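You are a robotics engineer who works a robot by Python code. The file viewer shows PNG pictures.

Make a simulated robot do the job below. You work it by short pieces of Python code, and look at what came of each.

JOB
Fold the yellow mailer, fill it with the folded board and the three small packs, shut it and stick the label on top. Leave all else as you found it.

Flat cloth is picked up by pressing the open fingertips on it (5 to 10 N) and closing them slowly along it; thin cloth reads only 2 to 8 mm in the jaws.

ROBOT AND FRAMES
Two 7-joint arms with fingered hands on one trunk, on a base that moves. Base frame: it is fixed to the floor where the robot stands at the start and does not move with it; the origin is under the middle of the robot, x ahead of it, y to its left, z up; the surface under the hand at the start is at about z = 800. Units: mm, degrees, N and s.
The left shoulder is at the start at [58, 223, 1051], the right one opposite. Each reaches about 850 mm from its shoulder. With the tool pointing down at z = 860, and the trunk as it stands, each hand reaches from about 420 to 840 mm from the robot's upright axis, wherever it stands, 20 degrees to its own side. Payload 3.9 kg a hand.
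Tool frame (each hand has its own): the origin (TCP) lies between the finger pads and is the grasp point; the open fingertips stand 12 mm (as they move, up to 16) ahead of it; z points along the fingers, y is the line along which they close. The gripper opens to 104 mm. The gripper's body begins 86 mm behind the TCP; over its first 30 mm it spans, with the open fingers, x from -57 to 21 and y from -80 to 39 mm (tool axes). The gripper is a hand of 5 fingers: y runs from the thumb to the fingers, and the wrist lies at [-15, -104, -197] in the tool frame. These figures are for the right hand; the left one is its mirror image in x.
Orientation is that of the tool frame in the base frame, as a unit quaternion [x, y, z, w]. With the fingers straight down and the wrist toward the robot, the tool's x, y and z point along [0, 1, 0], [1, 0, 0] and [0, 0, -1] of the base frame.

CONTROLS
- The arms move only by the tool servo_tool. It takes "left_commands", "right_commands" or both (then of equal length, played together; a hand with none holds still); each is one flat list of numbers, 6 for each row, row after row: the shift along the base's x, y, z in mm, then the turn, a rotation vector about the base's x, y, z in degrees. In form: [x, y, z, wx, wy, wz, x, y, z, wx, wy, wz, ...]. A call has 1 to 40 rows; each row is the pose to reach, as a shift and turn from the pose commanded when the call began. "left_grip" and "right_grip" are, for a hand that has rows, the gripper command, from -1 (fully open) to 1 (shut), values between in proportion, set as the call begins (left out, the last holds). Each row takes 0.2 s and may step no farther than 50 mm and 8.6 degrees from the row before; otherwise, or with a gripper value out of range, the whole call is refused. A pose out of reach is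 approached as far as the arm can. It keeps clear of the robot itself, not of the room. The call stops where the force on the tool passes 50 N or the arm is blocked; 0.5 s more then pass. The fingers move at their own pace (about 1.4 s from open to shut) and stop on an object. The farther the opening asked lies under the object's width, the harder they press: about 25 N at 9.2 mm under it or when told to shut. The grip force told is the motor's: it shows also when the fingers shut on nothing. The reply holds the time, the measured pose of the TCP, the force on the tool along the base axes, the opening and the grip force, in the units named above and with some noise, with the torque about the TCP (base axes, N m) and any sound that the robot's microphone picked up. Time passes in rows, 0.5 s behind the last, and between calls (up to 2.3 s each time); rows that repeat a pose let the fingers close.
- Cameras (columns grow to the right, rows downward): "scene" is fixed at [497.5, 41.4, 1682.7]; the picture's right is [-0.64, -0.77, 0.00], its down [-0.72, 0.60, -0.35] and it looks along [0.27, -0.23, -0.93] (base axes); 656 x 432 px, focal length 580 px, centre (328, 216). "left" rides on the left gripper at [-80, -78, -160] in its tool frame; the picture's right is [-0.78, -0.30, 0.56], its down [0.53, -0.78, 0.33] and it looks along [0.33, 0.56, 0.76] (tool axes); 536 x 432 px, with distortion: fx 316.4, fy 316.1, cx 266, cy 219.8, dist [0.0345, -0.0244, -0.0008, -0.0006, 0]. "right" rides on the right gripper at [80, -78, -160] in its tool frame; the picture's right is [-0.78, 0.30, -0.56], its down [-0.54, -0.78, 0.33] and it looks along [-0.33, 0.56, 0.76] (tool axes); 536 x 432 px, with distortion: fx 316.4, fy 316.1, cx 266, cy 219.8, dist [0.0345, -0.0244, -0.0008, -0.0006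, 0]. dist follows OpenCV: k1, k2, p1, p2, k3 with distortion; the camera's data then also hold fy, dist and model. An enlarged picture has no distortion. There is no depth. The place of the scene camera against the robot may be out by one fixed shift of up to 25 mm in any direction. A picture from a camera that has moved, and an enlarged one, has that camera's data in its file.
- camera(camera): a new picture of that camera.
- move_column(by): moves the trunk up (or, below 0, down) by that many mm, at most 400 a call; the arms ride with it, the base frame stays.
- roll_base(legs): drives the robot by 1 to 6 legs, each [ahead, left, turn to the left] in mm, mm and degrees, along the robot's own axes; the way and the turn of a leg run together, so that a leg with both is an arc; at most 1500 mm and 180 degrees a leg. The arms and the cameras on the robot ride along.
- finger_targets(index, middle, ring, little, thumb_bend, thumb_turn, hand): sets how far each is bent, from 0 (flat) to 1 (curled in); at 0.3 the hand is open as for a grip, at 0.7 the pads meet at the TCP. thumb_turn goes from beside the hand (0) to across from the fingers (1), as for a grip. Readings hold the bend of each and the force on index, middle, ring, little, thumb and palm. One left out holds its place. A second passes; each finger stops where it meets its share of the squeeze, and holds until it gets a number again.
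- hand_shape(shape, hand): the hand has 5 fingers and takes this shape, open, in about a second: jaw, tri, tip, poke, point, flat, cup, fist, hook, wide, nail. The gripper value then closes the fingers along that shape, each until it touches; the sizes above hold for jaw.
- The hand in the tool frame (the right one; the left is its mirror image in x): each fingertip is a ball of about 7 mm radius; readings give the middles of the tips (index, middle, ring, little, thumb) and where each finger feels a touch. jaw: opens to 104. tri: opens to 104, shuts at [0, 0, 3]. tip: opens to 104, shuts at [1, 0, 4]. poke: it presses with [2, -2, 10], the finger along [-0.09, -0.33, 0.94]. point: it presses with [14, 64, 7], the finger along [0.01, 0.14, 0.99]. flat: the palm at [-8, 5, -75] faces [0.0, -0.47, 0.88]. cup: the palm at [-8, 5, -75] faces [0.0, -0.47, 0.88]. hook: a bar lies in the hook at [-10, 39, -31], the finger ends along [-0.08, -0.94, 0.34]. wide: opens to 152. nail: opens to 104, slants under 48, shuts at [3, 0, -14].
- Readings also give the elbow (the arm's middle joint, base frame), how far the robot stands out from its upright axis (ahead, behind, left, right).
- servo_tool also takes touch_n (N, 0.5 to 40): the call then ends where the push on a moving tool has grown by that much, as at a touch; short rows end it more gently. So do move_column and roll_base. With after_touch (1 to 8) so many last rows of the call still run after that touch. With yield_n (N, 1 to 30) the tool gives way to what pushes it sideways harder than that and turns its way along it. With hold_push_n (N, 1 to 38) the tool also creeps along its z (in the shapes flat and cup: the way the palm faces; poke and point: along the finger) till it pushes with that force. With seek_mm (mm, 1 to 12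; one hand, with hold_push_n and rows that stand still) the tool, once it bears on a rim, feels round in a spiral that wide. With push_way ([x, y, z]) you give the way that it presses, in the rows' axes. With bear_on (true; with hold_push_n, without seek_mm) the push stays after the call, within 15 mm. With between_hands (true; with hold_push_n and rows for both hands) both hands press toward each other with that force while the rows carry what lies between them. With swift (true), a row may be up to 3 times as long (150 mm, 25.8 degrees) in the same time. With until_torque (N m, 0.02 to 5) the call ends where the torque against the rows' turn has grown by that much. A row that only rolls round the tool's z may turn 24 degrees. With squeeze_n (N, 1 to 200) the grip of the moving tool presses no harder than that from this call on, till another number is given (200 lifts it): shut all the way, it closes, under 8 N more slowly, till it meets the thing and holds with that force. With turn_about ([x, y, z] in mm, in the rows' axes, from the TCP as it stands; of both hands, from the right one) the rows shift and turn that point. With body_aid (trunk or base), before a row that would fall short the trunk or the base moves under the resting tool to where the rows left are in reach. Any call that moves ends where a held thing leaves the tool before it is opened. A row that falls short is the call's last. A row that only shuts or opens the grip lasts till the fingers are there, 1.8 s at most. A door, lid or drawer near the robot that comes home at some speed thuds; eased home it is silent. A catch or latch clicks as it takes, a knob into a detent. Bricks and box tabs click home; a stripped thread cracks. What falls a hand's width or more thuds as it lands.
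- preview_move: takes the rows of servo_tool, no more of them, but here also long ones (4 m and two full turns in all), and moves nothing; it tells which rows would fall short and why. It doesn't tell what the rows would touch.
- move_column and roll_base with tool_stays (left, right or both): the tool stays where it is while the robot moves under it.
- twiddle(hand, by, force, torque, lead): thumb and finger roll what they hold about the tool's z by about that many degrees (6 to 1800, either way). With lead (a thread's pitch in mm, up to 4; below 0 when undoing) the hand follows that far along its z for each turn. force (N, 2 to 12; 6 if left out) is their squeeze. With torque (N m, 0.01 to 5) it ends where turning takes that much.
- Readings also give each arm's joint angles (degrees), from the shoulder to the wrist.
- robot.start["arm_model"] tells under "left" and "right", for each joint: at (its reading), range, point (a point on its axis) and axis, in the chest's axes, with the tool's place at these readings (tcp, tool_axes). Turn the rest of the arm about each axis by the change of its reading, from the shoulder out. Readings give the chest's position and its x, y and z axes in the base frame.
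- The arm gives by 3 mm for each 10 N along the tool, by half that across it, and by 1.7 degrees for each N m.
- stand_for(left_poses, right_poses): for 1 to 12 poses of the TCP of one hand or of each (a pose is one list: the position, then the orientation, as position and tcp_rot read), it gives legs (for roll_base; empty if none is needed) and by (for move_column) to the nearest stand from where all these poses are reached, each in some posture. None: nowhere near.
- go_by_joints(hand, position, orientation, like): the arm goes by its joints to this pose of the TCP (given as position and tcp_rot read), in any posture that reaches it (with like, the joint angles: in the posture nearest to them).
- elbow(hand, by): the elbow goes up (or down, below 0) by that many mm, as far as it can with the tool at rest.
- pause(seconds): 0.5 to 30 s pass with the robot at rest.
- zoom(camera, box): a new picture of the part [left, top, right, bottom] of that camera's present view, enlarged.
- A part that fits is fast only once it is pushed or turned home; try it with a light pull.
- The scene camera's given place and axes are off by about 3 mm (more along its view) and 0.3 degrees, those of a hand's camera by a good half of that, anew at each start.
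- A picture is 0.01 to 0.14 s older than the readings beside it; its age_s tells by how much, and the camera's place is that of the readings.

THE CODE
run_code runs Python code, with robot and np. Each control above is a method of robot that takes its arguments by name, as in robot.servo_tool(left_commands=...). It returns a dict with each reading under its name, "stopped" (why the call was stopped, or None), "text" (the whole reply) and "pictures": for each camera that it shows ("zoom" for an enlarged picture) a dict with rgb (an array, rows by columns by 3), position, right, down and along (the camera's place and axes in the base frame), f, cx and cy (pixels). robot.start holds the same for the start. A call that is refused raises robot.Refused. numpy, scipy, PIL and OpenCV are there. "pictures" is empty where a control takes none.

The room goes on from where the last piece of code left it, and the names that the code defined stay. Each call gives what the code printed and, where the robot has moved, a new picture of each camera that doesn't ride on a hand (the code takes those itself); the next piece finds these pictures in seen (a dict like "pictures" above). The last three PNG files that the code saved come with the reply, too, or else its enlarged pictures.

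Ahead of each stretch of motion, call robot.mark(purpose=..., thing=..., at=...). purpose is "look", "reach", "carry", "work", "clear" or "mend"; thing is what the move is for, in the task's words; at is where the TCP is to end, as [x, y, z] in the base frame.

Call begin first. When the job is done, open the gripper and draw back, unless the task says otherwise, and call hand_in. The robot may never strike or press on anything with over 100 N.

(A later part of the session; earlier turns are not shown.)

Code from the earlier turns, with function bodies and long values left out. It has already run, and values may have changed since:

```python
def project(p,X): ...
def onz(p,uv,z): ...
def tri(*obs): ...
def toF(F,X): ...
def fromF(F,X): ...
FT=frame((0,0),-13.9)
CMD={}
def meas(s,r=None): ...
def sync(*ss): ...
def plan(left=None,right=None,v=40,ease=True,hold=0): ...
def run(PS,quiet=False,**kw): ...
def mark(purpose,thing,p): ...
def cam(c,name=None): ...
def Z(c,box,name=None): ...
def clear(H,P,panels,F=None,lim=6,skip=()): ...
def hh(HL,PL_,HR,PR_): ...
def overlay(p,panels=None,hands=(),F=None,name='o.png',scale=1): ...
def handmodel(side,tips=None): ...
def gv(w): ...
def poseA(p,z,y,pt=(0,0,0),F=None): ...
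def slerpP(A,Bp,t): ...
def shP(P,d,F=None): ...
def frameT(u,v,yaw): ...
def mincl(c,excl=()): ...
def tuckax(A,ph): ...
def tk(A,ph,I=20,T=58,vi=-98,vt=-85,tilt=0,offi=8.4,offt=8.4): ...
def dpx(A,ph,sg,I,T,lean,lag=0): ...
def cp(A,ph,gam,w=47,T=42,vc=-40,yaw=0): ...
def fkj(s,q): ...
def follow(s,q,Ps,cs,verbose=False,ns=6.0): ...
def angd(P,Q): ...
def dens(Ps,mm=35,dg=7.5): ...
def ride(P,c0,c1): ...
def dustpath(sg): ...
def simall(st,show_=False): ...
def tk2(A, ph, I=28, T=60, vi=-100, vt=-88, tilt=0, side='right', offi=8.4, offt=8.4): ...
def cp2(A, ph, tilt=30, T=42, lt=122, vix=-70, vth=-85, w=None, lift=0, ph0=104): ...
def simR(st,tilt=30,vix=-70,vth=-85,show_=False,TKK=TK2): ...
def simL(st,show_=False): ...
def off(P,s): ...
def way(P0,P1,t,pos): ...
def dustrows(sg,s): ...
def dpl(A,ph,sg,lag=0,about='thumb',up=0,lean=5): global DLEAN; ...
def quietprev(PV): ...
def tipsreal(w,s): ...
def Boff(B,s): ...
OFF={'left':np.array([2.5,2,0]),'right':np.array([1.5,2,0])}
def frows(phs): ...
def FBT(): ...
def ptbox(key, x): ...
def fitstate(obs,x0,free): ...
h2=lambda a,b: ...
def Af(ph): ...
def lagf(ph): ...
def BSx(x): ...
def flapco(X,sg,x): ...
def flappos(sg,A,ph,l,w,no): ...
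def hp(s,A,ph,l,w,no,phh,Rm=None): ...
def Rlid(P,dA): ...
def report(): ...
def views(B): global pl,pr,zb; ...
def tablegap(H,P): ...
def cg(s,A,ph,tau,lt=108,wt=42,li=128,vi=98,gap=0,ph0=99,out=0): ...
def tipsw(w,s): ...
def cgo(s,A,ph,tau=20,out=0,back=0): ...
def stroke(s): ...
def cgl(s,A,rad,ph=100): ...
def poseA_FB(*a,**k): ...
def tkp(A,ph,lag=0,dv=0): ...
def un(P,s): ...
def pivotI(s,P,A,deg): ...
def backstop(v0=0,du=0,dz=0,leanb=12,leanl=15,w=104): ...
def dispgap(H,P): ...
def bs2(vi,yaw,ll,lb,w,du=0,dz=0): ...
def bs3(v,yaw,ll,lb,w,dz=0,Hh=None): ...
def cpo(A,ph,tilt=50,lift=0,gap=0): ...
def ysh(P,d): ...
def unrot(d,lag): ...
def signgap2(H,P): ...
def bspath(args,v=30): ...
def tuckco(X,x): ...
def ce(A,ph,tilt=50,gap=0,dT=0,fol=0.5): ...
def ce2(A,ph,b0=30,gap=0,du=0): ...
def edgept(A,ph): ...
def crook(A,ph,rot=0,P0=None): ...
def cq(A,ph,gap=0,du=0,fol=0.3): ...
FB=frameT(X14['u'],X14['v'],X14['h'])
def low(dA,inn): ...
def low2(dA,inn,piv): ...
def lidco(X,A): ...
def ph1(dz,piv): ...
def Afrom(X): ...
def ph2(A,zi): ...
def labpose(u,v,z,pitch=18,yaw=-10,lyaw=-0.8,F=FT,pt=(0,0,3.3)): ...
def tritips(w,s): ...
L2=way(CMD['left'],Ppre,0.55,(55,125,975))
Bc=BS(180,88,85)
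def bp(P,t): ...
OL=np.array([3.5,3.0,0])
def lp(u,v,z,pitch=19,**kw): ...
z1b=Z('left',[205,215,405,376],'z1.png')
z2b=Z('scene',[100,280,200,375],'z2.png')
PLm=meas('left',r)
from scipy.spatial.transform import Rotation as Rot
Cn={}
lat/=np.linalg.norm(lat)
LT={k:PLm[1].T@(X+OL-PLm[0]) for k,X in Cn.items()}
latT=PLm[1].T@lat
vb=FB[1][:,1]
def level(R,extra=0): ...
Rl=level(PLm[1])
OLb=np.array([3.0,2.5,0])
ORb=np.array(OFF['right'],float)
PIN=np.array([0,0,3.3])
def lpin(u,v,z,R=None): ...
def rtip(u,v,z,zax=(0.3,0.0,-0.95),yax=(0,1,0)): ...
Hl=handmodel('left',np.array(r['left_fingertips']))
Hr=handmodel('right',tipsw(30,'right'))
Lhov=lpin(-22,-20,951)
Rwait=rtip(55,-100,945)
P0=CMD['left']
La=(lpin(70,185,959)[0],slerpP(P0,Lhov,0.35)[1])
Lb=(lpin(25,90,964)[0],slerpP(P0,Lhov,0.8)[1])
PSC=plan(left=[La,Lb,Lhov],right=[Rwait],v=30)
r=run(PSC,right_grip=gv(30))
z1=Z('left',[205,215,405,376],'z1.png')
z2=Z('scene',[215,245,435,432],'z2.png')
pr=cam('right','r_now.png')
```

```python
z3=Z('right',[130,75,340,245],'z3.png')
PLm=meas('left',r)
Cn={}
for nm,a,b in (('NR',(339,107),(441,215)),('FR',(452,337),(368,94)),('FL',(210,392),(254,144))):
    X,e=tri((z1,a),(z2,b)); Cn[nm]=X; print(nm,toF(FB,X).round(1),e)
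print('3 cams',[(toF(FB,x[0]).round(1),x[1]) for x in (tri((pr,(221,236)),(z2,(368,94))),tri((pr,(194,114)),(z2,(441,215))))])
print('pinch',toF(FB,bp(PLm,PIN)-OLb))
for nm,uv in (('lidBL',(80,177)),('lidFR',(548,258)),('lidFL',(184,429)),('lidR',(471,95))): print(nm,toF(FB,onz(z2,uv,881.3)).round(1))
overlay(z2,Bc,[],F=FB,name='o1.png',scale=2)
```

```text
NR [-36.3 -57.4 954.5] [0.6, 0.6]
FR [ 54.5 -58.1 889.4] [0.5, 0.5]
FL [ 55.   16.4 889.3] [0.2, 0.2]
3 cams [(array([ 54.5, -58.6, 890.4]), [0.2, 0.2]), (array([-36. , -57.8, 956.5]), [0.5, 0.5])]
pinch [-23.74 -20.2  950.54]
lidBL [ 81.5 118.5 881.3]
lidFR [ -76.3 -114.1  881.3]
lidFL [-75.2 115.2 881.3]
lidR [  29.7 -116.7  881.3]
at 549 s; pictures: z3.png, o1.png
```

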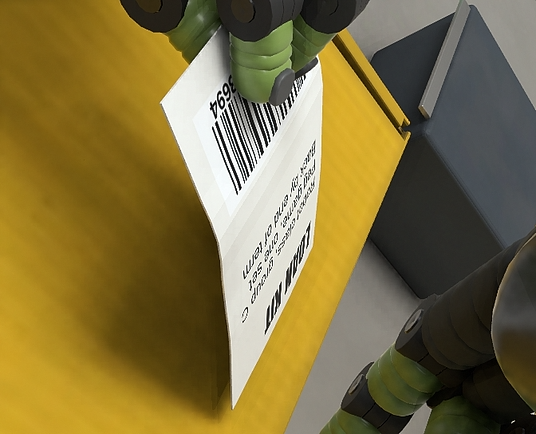

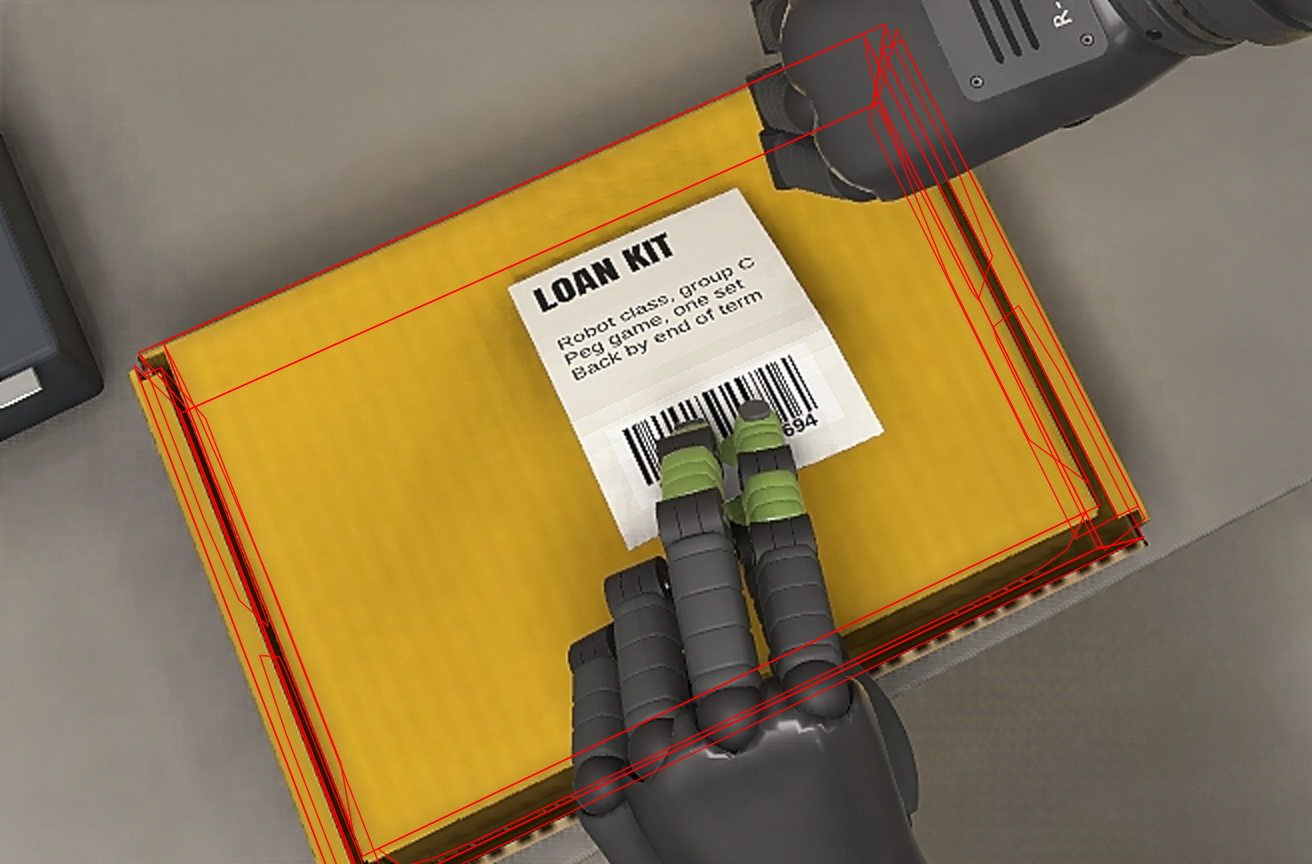

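```python
Pc=CMD['left']; pin_c=toF(FB,bp(Pc,PIN)-OLb); pin_m=toF(FB,bp(PLm,PIN)-OLb); dcm=pin_c-pin_m
print(dcm)
def Rex(e): return Rot.from_rotvec(vb*np.radians(e)).as_matrix()@Pc[1]
arc=[(-21.0,-19.9,949.3,0),(-18.8,-19.5,946.0,0),(-18.4,-19.4,942.3,0),(-22.3,-19.4,936.3,0.8),(-28.4,-19.4,926.3,2.2),(-32.6,-19.4,916.5,4),(-34.6,-19.4,910,5.3),(-35.3,-19.4,907,6)]
seq=[lpin(u+dcm[0],v+dcm[1],z+dcm[2],Rex(e)) for u,v,z,e in arc]
print([mincl(clear(Hl,P,Bc,F=FB,lim=60)) for P in seq[-3:]])
PS={'left':seq}; pv=quietprev(PS); print(pv)
if 'every row' in pv:
    mark('carry','label',seq[-1])
    r=run(PS,touch_n=4)
    z1=Z('left',[205,190,405,351],'z1.png')
    z2=Z('scene',[215,245,435,432],'z2.png')
    z3=Z('right',[100,75,330,260],'z3.png')
```

```text
[1.74 0.2  0.46]
[(19, 'thumb1-lid'), (13, 'thumb1-lid'), (10, 'thumb1-lid')]
every row is in reach
t 551.8 stopped: None
left [558.2   91.37 909.6 ] ypr [ 18.61 -63.33 -30.12] F [-0.7   0.75 -0.7 ] w 0.2 tri ff [3.8, 2.4, 0.1, 0.1, 6.5, 0.0] q [53, 21, -111, 103, -59, -92, 124]
  > left_touch: [[-7.9, -2.4, 4.2], [9.6, 0.2, 2.3], -, -, [-1.0, -1.8, 2.3]]
at 552 s; pictures: scene, z1.png, z2.png, z3.png
```

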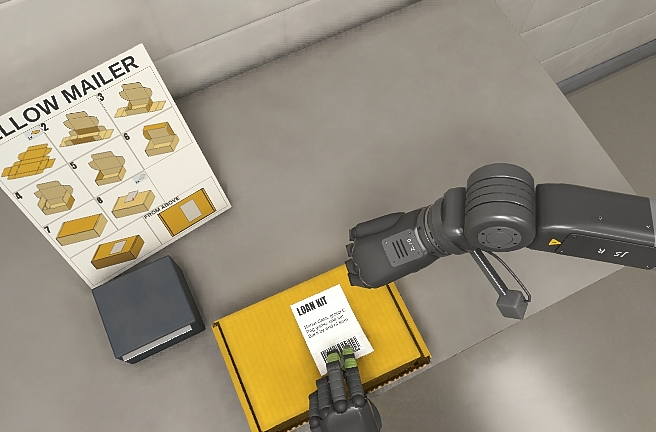

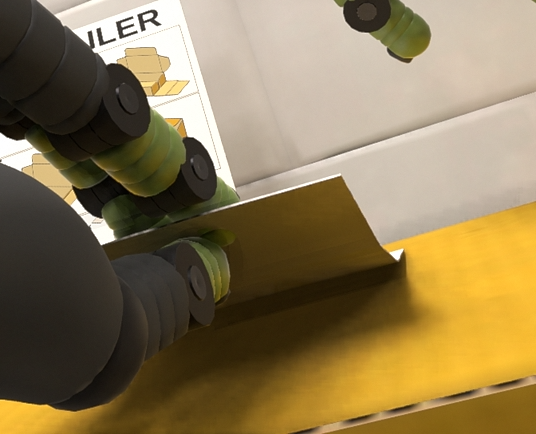

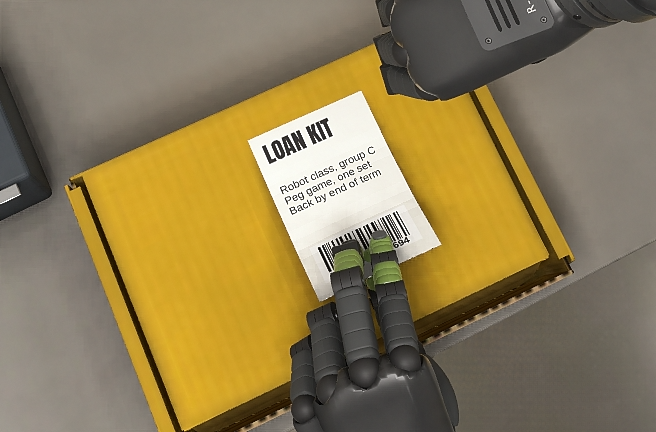

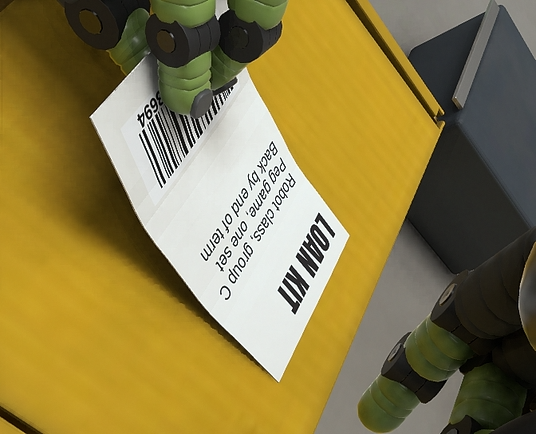

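```python
for nm,a,b in (('FR',(279,382),(362,90)),('FL',(349,235),(248,141)),('NR',(90,117),(441,243))):
    X,e=tri((z3,a),(z2,b)); print(nm,toF(FB,X).round(1),e, 'on lid',toF(FB,onz(z2,b,882)).round(1))
print('NL',toF(FB,onz(z2,(319,301),915)).round(1))
PLm=meas('left',r); print('pinch',toF(FB,bp(PLm,PIN)-OLb))
PRm=meas('right',r); print([toF(FB,bp(PRm,t)-ORb).round(1) for t in r['right_fingertips']], r['right_fingertips'])
print(toF(FB,bp(CMD['right'],[0,0,3.8])-ORb))
```

```text
FR [ 59.4 -57.  884.1] [0.1, 0.1] on lid [ 59.9 -57.3 882. ]
FL [ 60.2  18.4 882.1] [0.4, 0.4] on lid [ 59.8  18.6 882. ]
NR [-45.4 -56.5 915.7] [0.5, 0.5] on lid [-42.7 -60.8 882. ]
NL [-46.3  18.9 915. ]
pinch [-34.13 -19.39 908.32]
[array([ 54.7, -80.6, 944. ]), array([  48.9, -106.3,  995.6]), array([  61. , -109.9, 1008. ]), array([  69.9, -110.5, 1017.9]), array([  56.3, -126.3,  946. ])] [[0.5, 22.2, 3.9], [-9.2, -3.6, -47.1], [-24.5, -7.3, -55.3], [-35.9, -8.0, -62.1], [-1.3, -23.5, 2.5]]
[  55. -100.  945.]
at 552 s; pictures: none, as the robot has not moved
```

```python
tR=np.array(r['right_fingertips']); midT=(tR[0]+tR[4])/2
Rc=CMD['right'][1]
dtip=FB[1].T@(PRm[1]@(tR[0]-tR[4])); roll=np.degrees(np.arctan2(dtip[2],dtip[1])); print('tip line',dtip,roll)
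Rr=Rot.from_rotvec(FB[1][:,0]*np.radians(-roll)).as_matrix()@Rc
errR=CMD['right'][0]-PRm[0]; print('err',errR)
def rmid(u,v,z,R=None):
    R=Rr if R is None else R
    return (fromF(FB,np.array([u,v,z],float))+ORb+0.7*errR-R@midT,R)
Hr=handmodel('right',tR)
PS=plan(right=[rmid(51,-45,922),rmid(47,-19.5,894)],v=28)
for Q in PS['right']: print(toF(FB,bp(Q,midT)-ORb).round(1),mincl(clear(Hr,Q,Bc,F=FB,lim=60)),hh(Hl,PLm,Hr,Q))
pv=quietprev(PS); print(pv)
if 'every row' in pv:
    mark('work','label',rmid(47,-19.5,888))
    r=run(PS)
    r=run({'right':[CMD['right']]*5},hold_push_n=4,push_way=[0,0,-1],bear_on=True)
    PRm=meas('right',r); print([toF(FB,bp(PRm,t)-ORb).round(1) for t in np.array(r['right_fingertips'])[[0,4]]])
    z1=Z('left',[205,150,455,351],'z1.png')
    z3=Z('right',[130,130,380,331],'z3.png')
```

```text
tip line [-1.55 45.69 -1.99] -2.490479537950669
err [0.42 2.75 0.72]
[ 54.5 -86.2 942.7] (54, 'index3-lid') (70, 'middle2', 'index1')
[ 53.  -64.  934.5] (46, 'index3-lid') (57, 'middle2', 'index2')
[ 50.7 -42.2 921.9] (34, 'index3-lid') (48, 'middle2', 'index1')
[ 48.3 -25.9 906.1] (18, 'index3-lid') (40, 'middle2', 'index1')
[ 46.8 -17.6 894.5] (6, 'thumb2-lid') (33, 'middle2', 'palm')
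every row is in reach
t 553.3 stopped: None
right [636.91  86.33 894.7 ] ypr [ 88.66  -2.24 -17.47] F [ 0.1   0.02 -0.7 ] w 29.3 tip ff [0.0, 0.1, 0.0, 0.1, 0.1, 0.1] q [71, 31, -82, 88, -100, 44, 144]
  > left_touch: [[-8.4, -1.4, 3.6], [9.9, 0.4, 3.0], -, -, [-1.0, -2.1, 3.4]]
t 554.7 stopped: None
right [636.69  86.38 893.  ] ypr [ 88.62  -2.01 -17.49] F [-0.61  0.37  3.6 ] w 30.2 tip ff [0.0, 0.0, 0.0, 0.0, 3.6, 0.1] q [71, 31, -82, 88, -101, 44, 144]
  > left_mean force: [-0.07, 0.02, 0.12]
  > left_touch: [[-9.4, -1.6, 3.6], [9.4, 0.4, 2.5], -, -, [-1.2, -1.8, 2.3]]
  > right_mean force: [-0.24, 0.04, 2.68]
  > right_touch: [-, -, -, -, [2.8, -25.2, 11.8]]
[array([ 43.5,   1.5, 889.9]), array([ 44.8, -44.3, 890.2])]
at 555 s; pictures: scene, z1.png, z3.png
```

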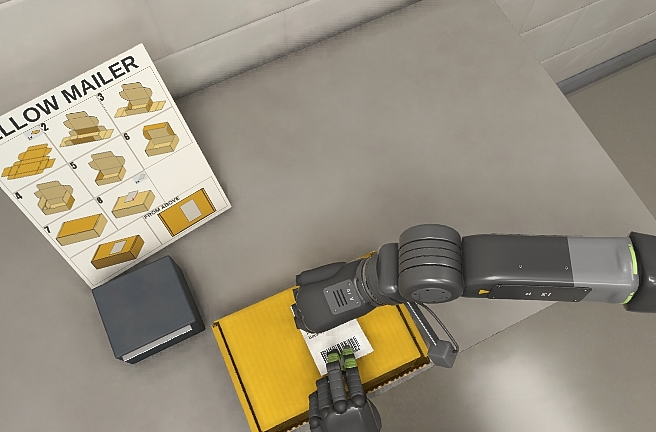

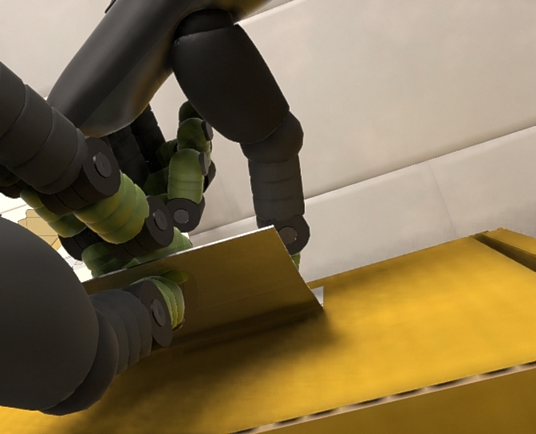

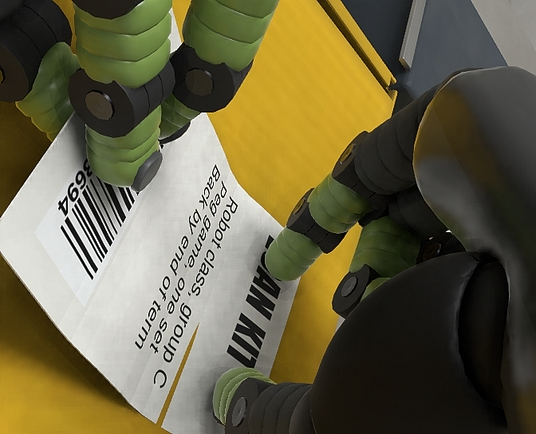

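```python
P0=CMD['left']
seq=[shP(P0,d,FB) for d in ([0,0,1.5],[-0.5,0,3],[-3,0,3.5],[-8,0,3.5],[-13,0,3],[-18,0,2.5],[-23,0,2],[-28,0,2],[-33,0,2],[-38,0,3],[-43,0,5])]
Ho=handmodel('left',tritips(18,'left'))
print([mincl(clear(Ho,P,Bc,F=FB,lim=60)) for P in seq])
PS={'left':seq}; pv=quietprev(PS); print(pv)
if 'every row' in pv:
    mark('clear','label',seq[-1])
    r=run(PS,left_grip=gv(18),touch_n=4)
    z1=Z('left',[205,150,455,351],'z1.png')
    z3=Z('right',[50,90,380,356],'z3.png')
```

```text
[(4, 'thumb1-lid'), (5, 'thumb1-lid'), (6, 'thumb1-lid'), (6, 'thumb1-lid'), (6, 'thumb2-lid'), (6, 'thumb2-lid'), (6, 'thumb2-lid'), (6, 'thumb2-lid'), (7, 'thumb2-front'), (8, 'thumb2-lid'), (11, 'thumb2-front')]
every row is in reach
t 556.2 stopped: stopped in row 5 (left hand): the force on the tool changed by as much as was asked; the commanded pose now lies on the row's line, as far along as the tool got
left [553.52  92.38 912.9 ] ypr [ 18.81 -63.11 -30.4 ] F [ 0.44 -0.1  -0.6 ] w 25.2 tri ff [0.0, 0.1, 0.0, 0.1, 1.1, 0.0] q [53, 21, -110, 104, -59, -92, 123]
  > left_touch: [-, -, -, -, [-1.4, -16.1, 4.2]]
  > right_touch: [-, -, -, -, [5.4, -25.9, 12.2]]
at 557 s; pictures: scene, z1.png, z3.png
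```

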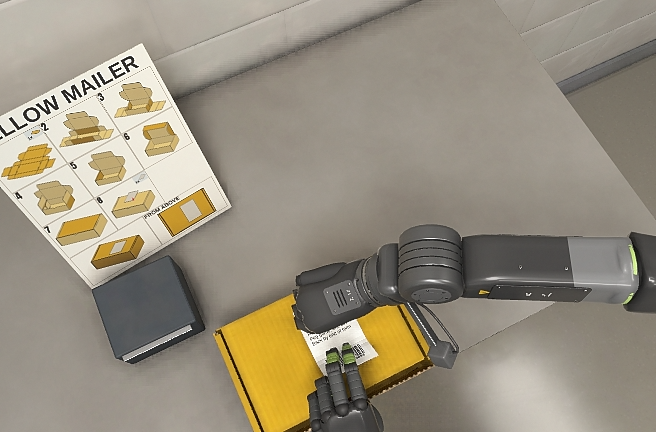

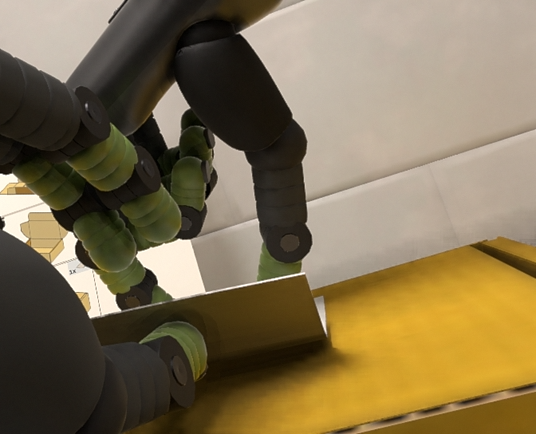

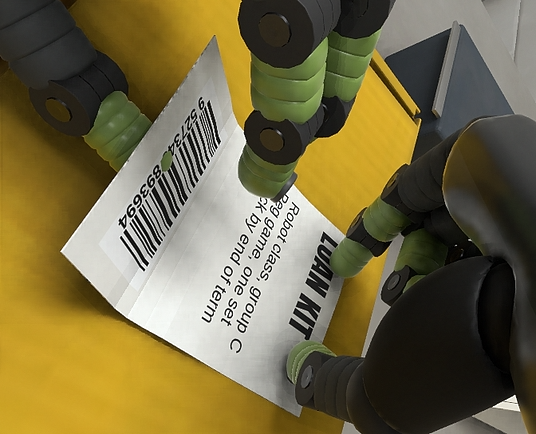

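```python
print(r['text'][:1800])
PLm=meas('left',r); PRm=meas('right',r)
print('L',[toF(FB,bp(PLm,t)-OLb).round(1) for t in np.array(r['left_fingertips'])[[0,1,4]]])
print('R',[toF(FB,bp(PRm,t)-ORb).round(1) for t in np.array(r['right_fingertips'])[[0,4]]])
z2=Z('scene',[205,245,455,432],'z2.png')
overlay(z2,Bc,[],F=FB,name='o1.png',scale=2)
z5=Z('right',[70,110,220,231],'z5.png')
z6=Z('left',[245,280,385,393],'z6.png')
```

```text
time: 556.2
left_position: [559.5, -43.3, 912.9]
left_tcp_rot: [0.657, 0.513, 0.221, 0.506]
left_ft_force: [0.4, -0.2, -0.6]
left_ft_torque: [0.04, 0.01, -0.01]
left_width: 25.2
left_grip_force: 0.1
left_shape: tri
left_bend: [0.63, 0.63, 0.96, 0.97, 0.57, 1.0]
left_finger forces: [0.0, 0.1, 0.0, 0.1, 1.1, 0.0]
left_fingertips: [[-9.1, 15.8, 3.8], [9.1, 15.6, 3.4], [25.2, -7.0, -56.5], [36.7, -8.9, -62.8], [-1.6, -23.2, 1.7]]
left_touch: [-, -, -, -, [-1.4, -16.1, 4.2]]
left_joint angles: [52.6, 21.2, -110.4, 103.6, -59.1, -92.2, 123.0]
left_elbow: [425.9, 321.0, 1008.8]
right_position: [638.4, -68.8, 893.3]
right_tcp_rot: [0.134, 0.979, -0.001, 0.152]
right_ft_force: [-2.0, 0.4, 3.4]
right_still pressing with: 4
right_ft_torque: [-0.11, 0.04, -0.04]
right_width: 32.0
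right_grip_force: 0.0
right_shape: tip
right_bend: [0.58, 0.93, 0.95, 0.96, 0.57, 1.0]
right_finger forces: [0.0, 0.0, 0.0, 0.0, 4.3, 0.0]
right_fingertips: [[0.5, 22.2, 3.9], [-9.2, -3.6, -47.1], [-24.5, -7.3, -55.3], [-35.9, -8.0, -62.1], [1.0, -22.6, 2.7]]
right_touch: [-, -, -, -, [5.4, -25.9, 12.2]]
right_joint angles: [70.8, 30.9, -82.5, 88.1, -100.7, 44.3, 143.8]
right_elbow: [345.5, -369.7, 1108.8]
left joints allow a turn about the tool's z of: [210.0, -120.0]
trunk travel left (down, up): [-322.0, 69.0]
robot x, y, heading: [122.4, 44.9, -9.4]
stands out: [571.0, 354.0, 391.0, 445.0]
chest position: [98.5, 49.9, 1208.1]
chest axes: [[0.986, -0.1653, -0.0196], [0.1654, 0.9862, 0.0004], [0.0192, -0.0036, 0.9998]]
stopped in row 5 (left hand): the force on the tool changed by as much as was asked; the commanded pose now lies on the row's line, as far along as the tool got
L [array([-32.8, -24.9, 927.6]), array([-31. ,  -7.3, 923.4]), array([-50.3, -23.3, 891.9])]
R [array([ 43. ,   1.7, 890.3]), array([ 42.2, -43.1, 889.5])]
at 557 s; pictures: o1.png, z5.png, z6.png
```

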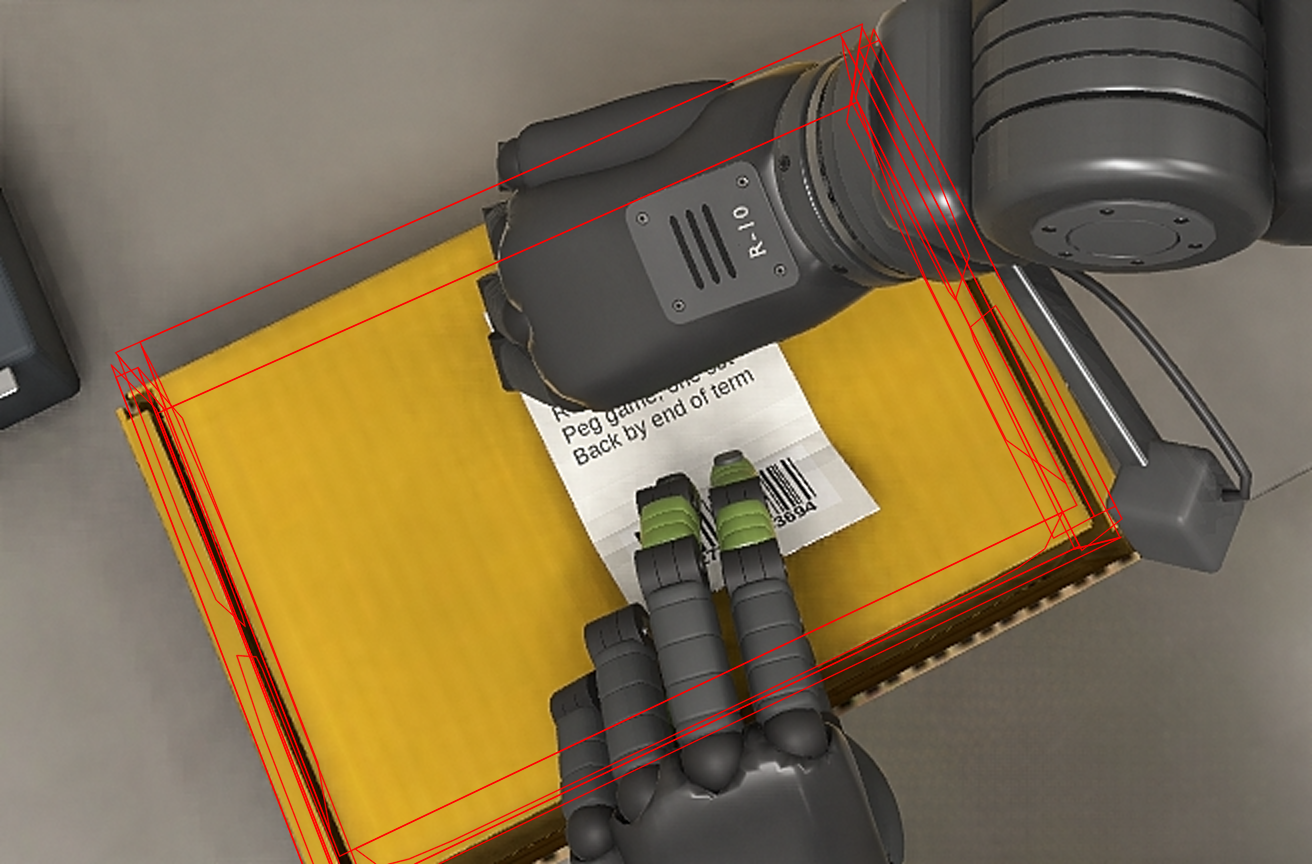

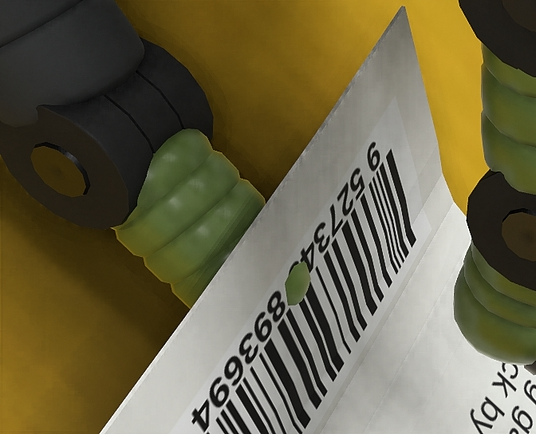

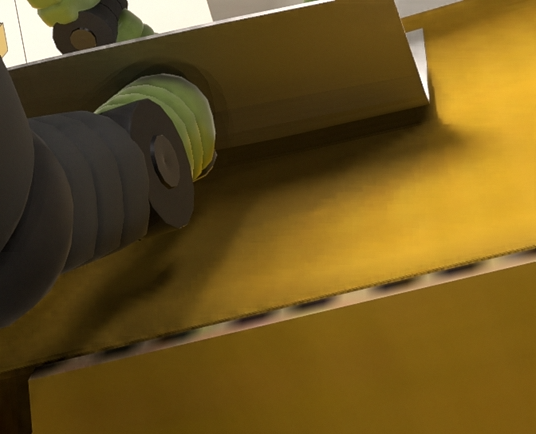

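```python
sync('right')
Q=CMD['right']
def rollR(Q,deg,tip):
    Rm=Rot.from_rotvec(FB[1][:,0]*np.radians(deg)).as_matrix(); c=bp(Q,tip); return (c+Rm@(Q[0]-c),Rm@Q[1])
tR=np.array(r['right_fingertips'])
Q2=rollR(Q,-2.0,tR[4])
print([toF(FB,bp(Q2,t)-ORb).round(1) for t in tR[[0,4]]])
mark('mend','label',Q2)
r=run({'right':[Q2]*4},hold_push_n=9,push_way=[0,0,-1],bear_on=True)
P0=CMD['left']
seq=[shP(P0,[d,0,0],FB) for d in (-1,-2.5,-4,-5.5,-7,-9,-11.5,-14.5,-18)]
mark('mend','label',seq[-1])
r=run({'left':seq},touch_n=3.5)
print(r['left_fingertips'],r['right_ft_force'],r['right_finger forces'])
z2=Z('scene',[205,245,455,432],'z2.png')
z6=Z('left',[245,280,385,393],'z6.png')
z3=Z('right',[50,90,380,356],'z3.png')
```

```text
[array([ 43. ,   1.7, 888.7]), array([ 42.2, -43.1, 889.5])]
t 557.3 stopped: stopped in row 2 (right hand): the held thing left the tool; the commanded pose is now the measured one
right [635.92  87.43 894.7 ] ypr [ 88.64  -2.13 -17.48] F [0.08 1.36 2.9 ] w 27.6 tip ff [0.0, 0.0, 0.0, 0.0, 2.8, 0.1] q [71, 31, -82, 88, -101, 44, 144]
  > left_touch: [-, -, -, -, [-0.8, -12.8, 6.8]]
  > right_touch: [-, -, -, -, [2.9, -26.7, 11.7]]
t 559.8 stopped: None
left [535.06  90.79 911.2 ] ypr [ 18.59 -63.22 -29.99] F [-0.43  0.92  0.2 ] w 16.9 tri ff [0.0, 0.0, 0.1, 0.0, 0.0, 0.0] q [51, 22, -111, 106, -61, -94, 121]
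  > right_touch: [-, -, -, -, [3.7, -26.3, 11.7]]
[[-9.1, 15.8, 3.8], [9.1, 15.6, 3.4], [25.0, -7.0, -55.6], [36.1, -9.7, -62.5], [0.3, -17.5, 3.1]] [-0.3, -1.7, 3.9] [0.1, 0.0, 0.1, 0.0, 4.0, 0.0]
at 560 s; pictures: scene, z2.png, z6.png, z3.png
```

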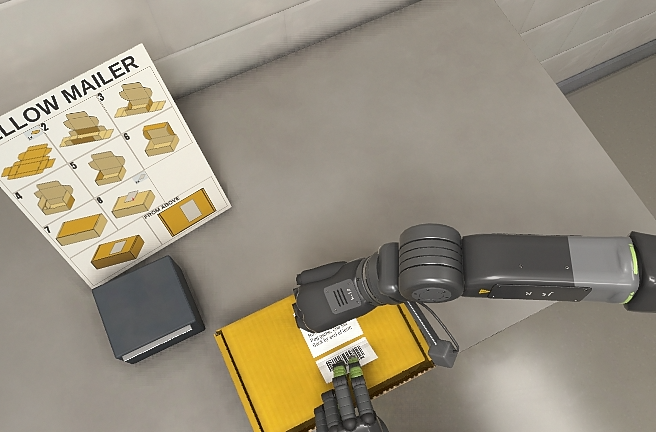

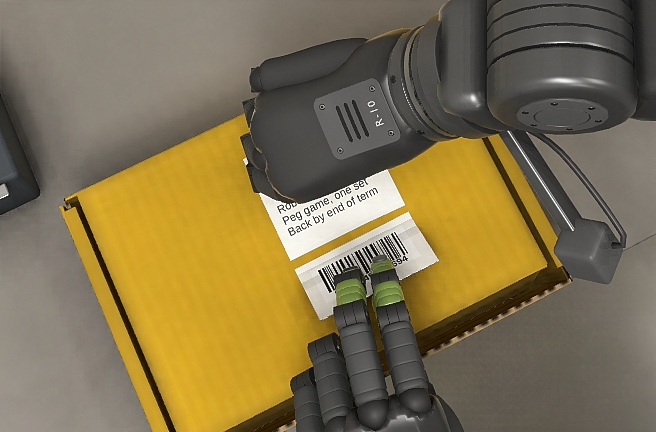

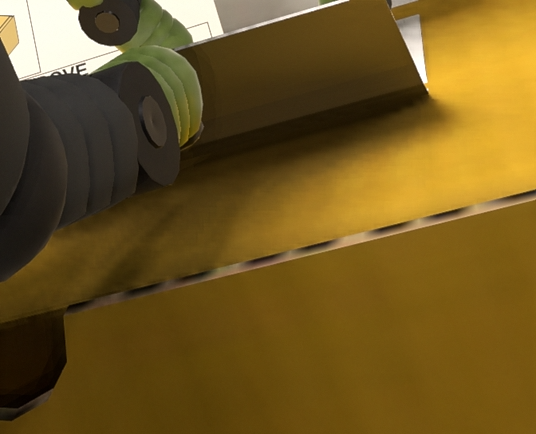

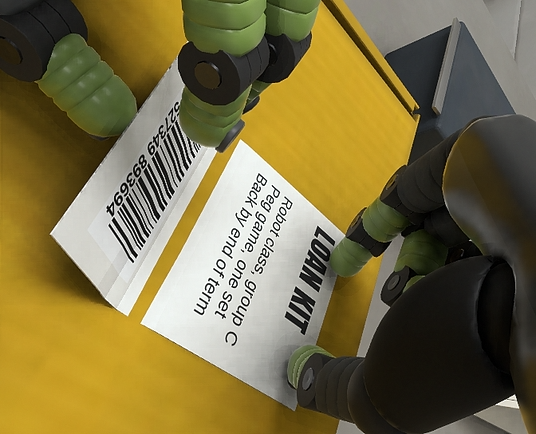

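```python
print([ (nm,toF(FB,onz(z2,uv,zz)).round(1)) for nm,uv,zz in (('wallBL',(60,206),880.5),('lidFR',(547,265),881.3),('frontR',(568,277),879),('back1',(90,187),881.3),('back2',(240,114),881.3),('gapL1',(77,206),881),('gapL2',(160,403),881))])
for nm,a,b in (('NR',(51,235),(439,260)),('kinkR',(127,315),(409,216)),('flatR',(141,323),(406,207)),('flatL',(241,141),(290,261))):
    X,e=tri((z3,a),(z2,b)); print(nm,toF(FB,X).round(1),e)
print('FRfar',toF(FB,onz(z3,(297,409),882)).round(1))
PLm=meas('left',r); PRm=meas('right',r)
print('L',[toF(FB,bp(PLm,t)-OLb).round(1) for t in np.array(r['left_fingertips'])[[0,1,4]]])
print('R',[toF(FB,bp(PRm,t)-ORb).round(1) for t in np.array(r['right_fingertips'])[[0,4]]], r['right_fingertips'])
FB2=frameT(593.4-11,106.0,0.0); print(FB2)
overlay(z2,Bc,[],F=FB2,name='o1.png',scale=2)
```

```text
[('wallBL', array([ 67.7, 129.3, 880.5])), ('lidFR', array([ -82.4, -117.8,  881.3])), ('frontR', array([ -93.5, -126.2,  879. ])), ('back1', array([ 70.6, 109. , 881.3])), ('back2', array([ 74.4,  10.1, 881.3])), ('gapL1', array([ 63.4, 120. , 881. ])), ('gapL2', array([-59.5, 116.5, 881. ]))]
NR [-55.  -58.6 906.6] [0.8, 0.8]
kinkR [-22.9 -57.1 885.3] [1.3, 1.3]
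flatR [-18.  -57.3 885.7] [0.7, 0.7]
flatL [-16.9  17.4 880.4] [1.3, 1.3]
FRfar [ 52.1 -53.3 882. ]
L [array([-51.2, -27. , 925.9]), array([-49.4,  -9.4, 921.8]), array([-64.8, -22.9, 894.3])]
R [array([ 43.5,   0.2, 891.2]), array([ 42.9, -45.2, 889.8])] [[-0.5, 21.6, 3.9], [-9.2, -3.6, -47.1], [-24.5, -7.3, -55.3], [-35.9, -8.0, -62.1], [0.1, -23.8, 3.6]]
(array([590.81, -37.01,   0.  ]), array([[ 0.97,  0.24,  0.  ],
       [-0.24,  0.97,  0.  ],
       [ 0.  ,  0.  ,  1.  ]]))
at 560 s; pictures: o1.png
```

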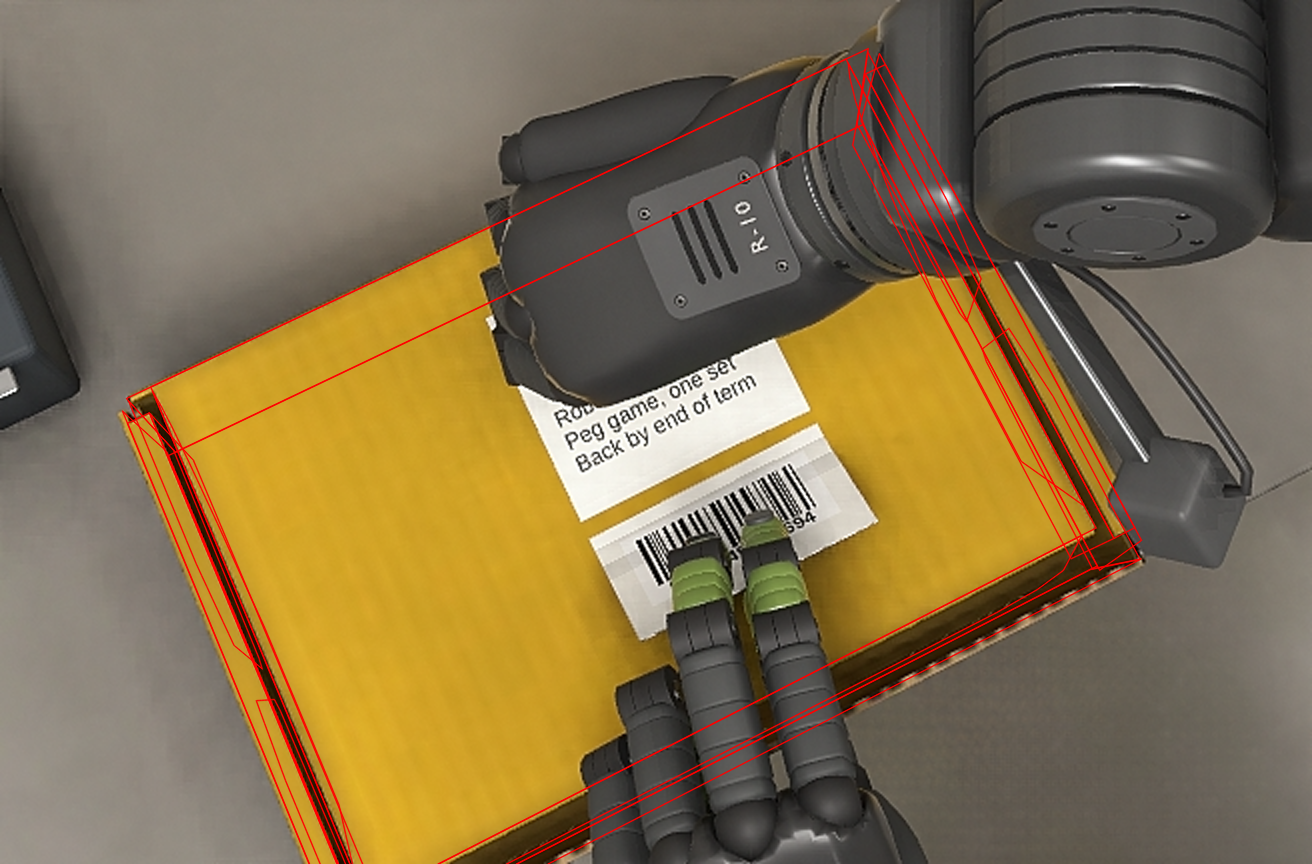

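```python
FB_old=FB
FB=frameT(582.6,106.8,0.3)
sync('right')
tR=np.array([[0.5,22.2,3.9],[-9.2,-3.6,-47.1],[-24.5,-7.3,-55.3],[-35.9,-8.0,-62.1],[-1.0,-23.5,3.0]]); midT=(tR[0]+tR[4])/2
Rc=CMD['right'][1]
dt=FB[1].T@(Rc@(tR[0]-tR[4])); print('tip line now',dt)
roll=np.degrees(np.arctan2(dt[2]+1.0,dt[1])); 
Rr=Rot.from_rotvec(FB[1][:,0]*np.radians(-roll)).as_matrix()@Rc
print('new',FB[1].T@(Rr@(tR[0]-tR[4])))
def rmid(u,v,z,R=None):
    R=Rr if R is None else R
    return (fromF(FB,np.array([u,v,z],float))+ORb-R@midT,R)
P0=CMD['left']
Lend=(fromF(FT,np.array([535.,300,1000])),L2[1])
La=shP(P0,[-20,2,4],FB); Lb=(shP(P0,[-34,45,35],FB)[0],slerpP(P0,Lend,0.25)[1]); 
Lc=(shP(P0,[-30,125,70],FB)[0],slerpP(P0,Lend,0.7)[1])
PL_=plan(left=[La,Lb,Lc,Lend],v=32)['left']
print('R now',toF(FB,bp(CMD['right'],midT)-ORb))
PR_=plan(right=[rmid(50,-21,906),rmid(15,-20,921),rmid(-33,-20,917)],v=20)['right']
print(len(PL_),len(PR_))
n=max(len(PL_),len(PR_)+4)
PL_=PL_+[PL_[-1]]*(n-len(PL_)); PR_=[CMD['right']]*(n-len(PR_))+PR_
Ho=handmodel('left',np.array(r['left_fingertips'])); Hr=handmodel('right',tR)
for P,Q in zip(PL_,PR_):
    print(toF(FB,P[0]).round(0),mincl(clear(Ho,P,Bc,F=FB,lim=60)),dispgap(Ho,P),'| R',toF(FB,bp(Q,midT)-ORb).round(0),hh(Ho,P,Hr,Q))
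PSD={'left':PL_,'right':PR_}; print(quietprev(PSD))
```

```text
tip line now [ 0.19 45.73  0.21]
new [ 0.19 45.72 -1.  ]
R now [ 53.28 -24.23 890.87]
11 7
[-61. -14. 915.] (10, 'thumb2-lid') (200, 'little1') | R [ 53. -24. 891.] (52, 'middle2', 'palm')
[-70.  -7. 921.] (16, 'thumb2-lid') (203, 'little1') | R [ 53. -24. 891.] (59, 'middle2', 'palm')
[-76.  12. 935.] (31, 'thumb2-lid') (201, 'middle3') | R [ 53. -24. 891.] (66, 'middle2', 'palm')
[-82.  36. 951.] (48, 'thumb2-front') (195, 'middle3') | R [ 53. -24. 891.] (78, 'index3', 'palm')
[-83.  63. 964.] (99, '') (187, 'middle3') | R [ 52. -22. 900.] (88, 'index3', 'palm')
[-80.  91. 976.] (99, '') (179, 'middle3') | R [ 46. -20. 910.] (95, 'index3', 'palm')
[-76. 119. 985.] (99, '') (172, 'middle3') | R [ 28. -20. 919.] (101, 'index3', 'index1')
[-69. 144. 991.] (99, '') (167, 'middle3') | R [  9. -20. 921.] (109, 'index3', 'index1')
[-60. 165. 996.] (99, '') (163, 'middle3') | R [ -9. -20. 920.] (122, 'index3', 'index1')
[-52. 183. 999.] (99, '') (159, 'middle3') | R [-24. -20. 919.] (137, 'index3', 'index1')
[ -47.  193. 1000.] (99, '') (156, 'middle3') | R [-33. -20. 917.] (149, 'index3', 'index1')
every row is in reach
at 560 s; pictures: scene
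```

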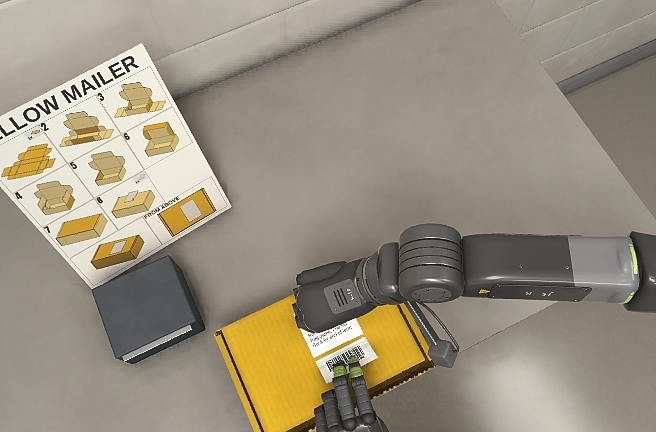

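```python
mark('work','label',rmid(-46,-20,890))
r=run(PSD)
PRm=meas('right',r)
print('R',[toF(FB,bp(PRm,t)-ORb).round(1) for t in np.array(r['right_fingertips'])[[0,4]]], r['right_fingertips'])
z2=Z('scene',[205,245,455,432],'z2.png')
z3=Z('right',[130,150,380,351],'z3.png')
pl=cam('left','l_now.png')
```

```text
t 563.3 stopped: None
left [535.82 298.36 999.  ] ypr [ -7.34 -40.26 -18.11] F [ 0.07 -1.12 -0.6 ] w 16.9 tri ff [0.0, 0.0, 0.0, 0.0, 0.1, 0.0] q [82, 76, -112, 131, -35, -34, 125]
right [548.76  90.79 919.2 ] ypr [ 88.76  -0.6  -17.55] F [-0.53  0.07  0.2 ] w 28.2 tip ff [0.1, 0.1, 0.1, 0.1, 0.0, 0.0] q [72, 36, -84, 109, -115, 49, 165]
R [array([-32.7,   3.5, 915.9]), array([-34.5, -41.2, 916.9])] [[-0.5, 21.6, 3.9], [-9.2, -3.6, -47.1], [-24.5, -7.3, -55.3], [-35.9, -8.0, -62.1], [-0.3, -23.1, 2.3]]
at 563 s; pictures: scene, z2.png, z3.png, l_now.png
```

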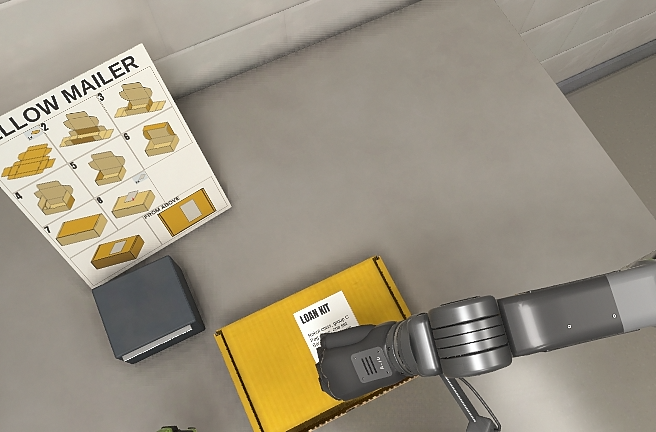

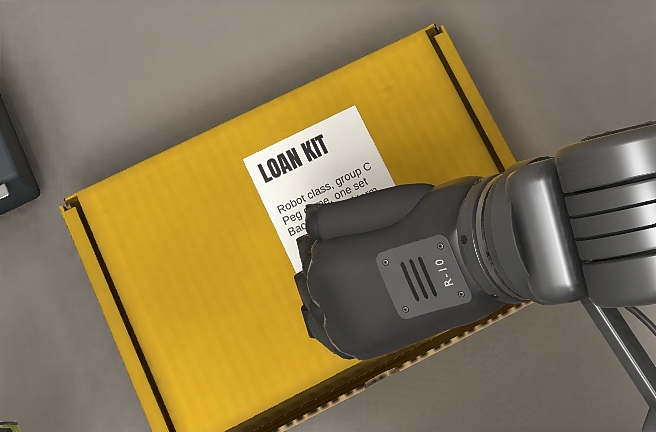

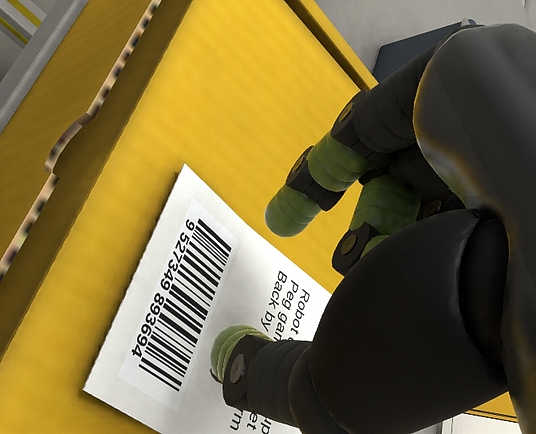

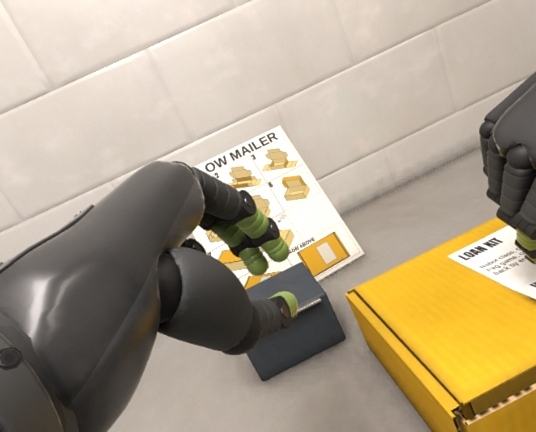

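```python
print('far corners',[toF(FB,onz(z2,uv,882)).round(1) for uv in ((243,157),(356,105))],'near',[toF(FB,onz(z3,uv,884)).round(1) for uv in ((185,163),(83,389))])
mark('work','label',rmid(52,-20,889))
seq=[rmid(-37,-20,909),rmid(-42,-20,899),rmid(-44,-20,894)]
r=run({'right':seq})
Q=CMD['right']
seq=[Q]*5+[shP(Q,[d,0,0],FB) for d in (3,8,14,20,26)]
r=run({'right':seq},hold_push_n=5,push_way=[0,0,-1],bear_on=True)
PRm=meas('right',r)
print('R',[toF(FB,bp(PRm,t)-ORb).round(1) for t in np.array(r['right_fingertips'])[[0,4]]], FB[1].T@np.array(r['right_ft_force']))
z2=Z('scene',[205,245,455,432],'z2.png')
overlay(z2,Bc,[],F=FB,name='o1.png',scale=1)
z3=Z('right',[80,120,380,362],'z3.png')
```

```text
far corners [array([ 60.6,  16.5, 882. ]), array([ 59.2, -58.7, 882. ])] near [array([-53.7,  18.2, 884. ]), array([-54.1, -55.9, 884. ])]
t 564.2 stopped: None
right [539.64  91.83 896.3 ] ypr [ 88.53  -0.63 -17.57] F [-0.22  0.05 -0.8 ] w 28.2 tip ff [0.0, 0.1, 0.1, 0.0, 0.0, 0.1] q [68, 36, -85, 110, -119, 48, 167]
t 566.7 stopped: None
right [563.17  93.32 891.8 ] ypr [ 88.64  -0.62 -17.57] F [-3.13  0.15  5.3 ] w 29.5 tip ff [1.6, 0.0, 0.0, 0.0, 3.6, 0.1] q [69, 35, -84, 104, -115, 47, 161]
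  > right_touch: [[2.6, 24.2, 12.7], -, -, -, [3.4, -26.3, 11.9]]
R [array([-18.2,   5.9, 888.5]), array([-20.2, -38.8, 889.4])] [-3.13  0.17  5.3 ]
at 567 s; pictures: scene, z2.png, o1.png, z3.png
```

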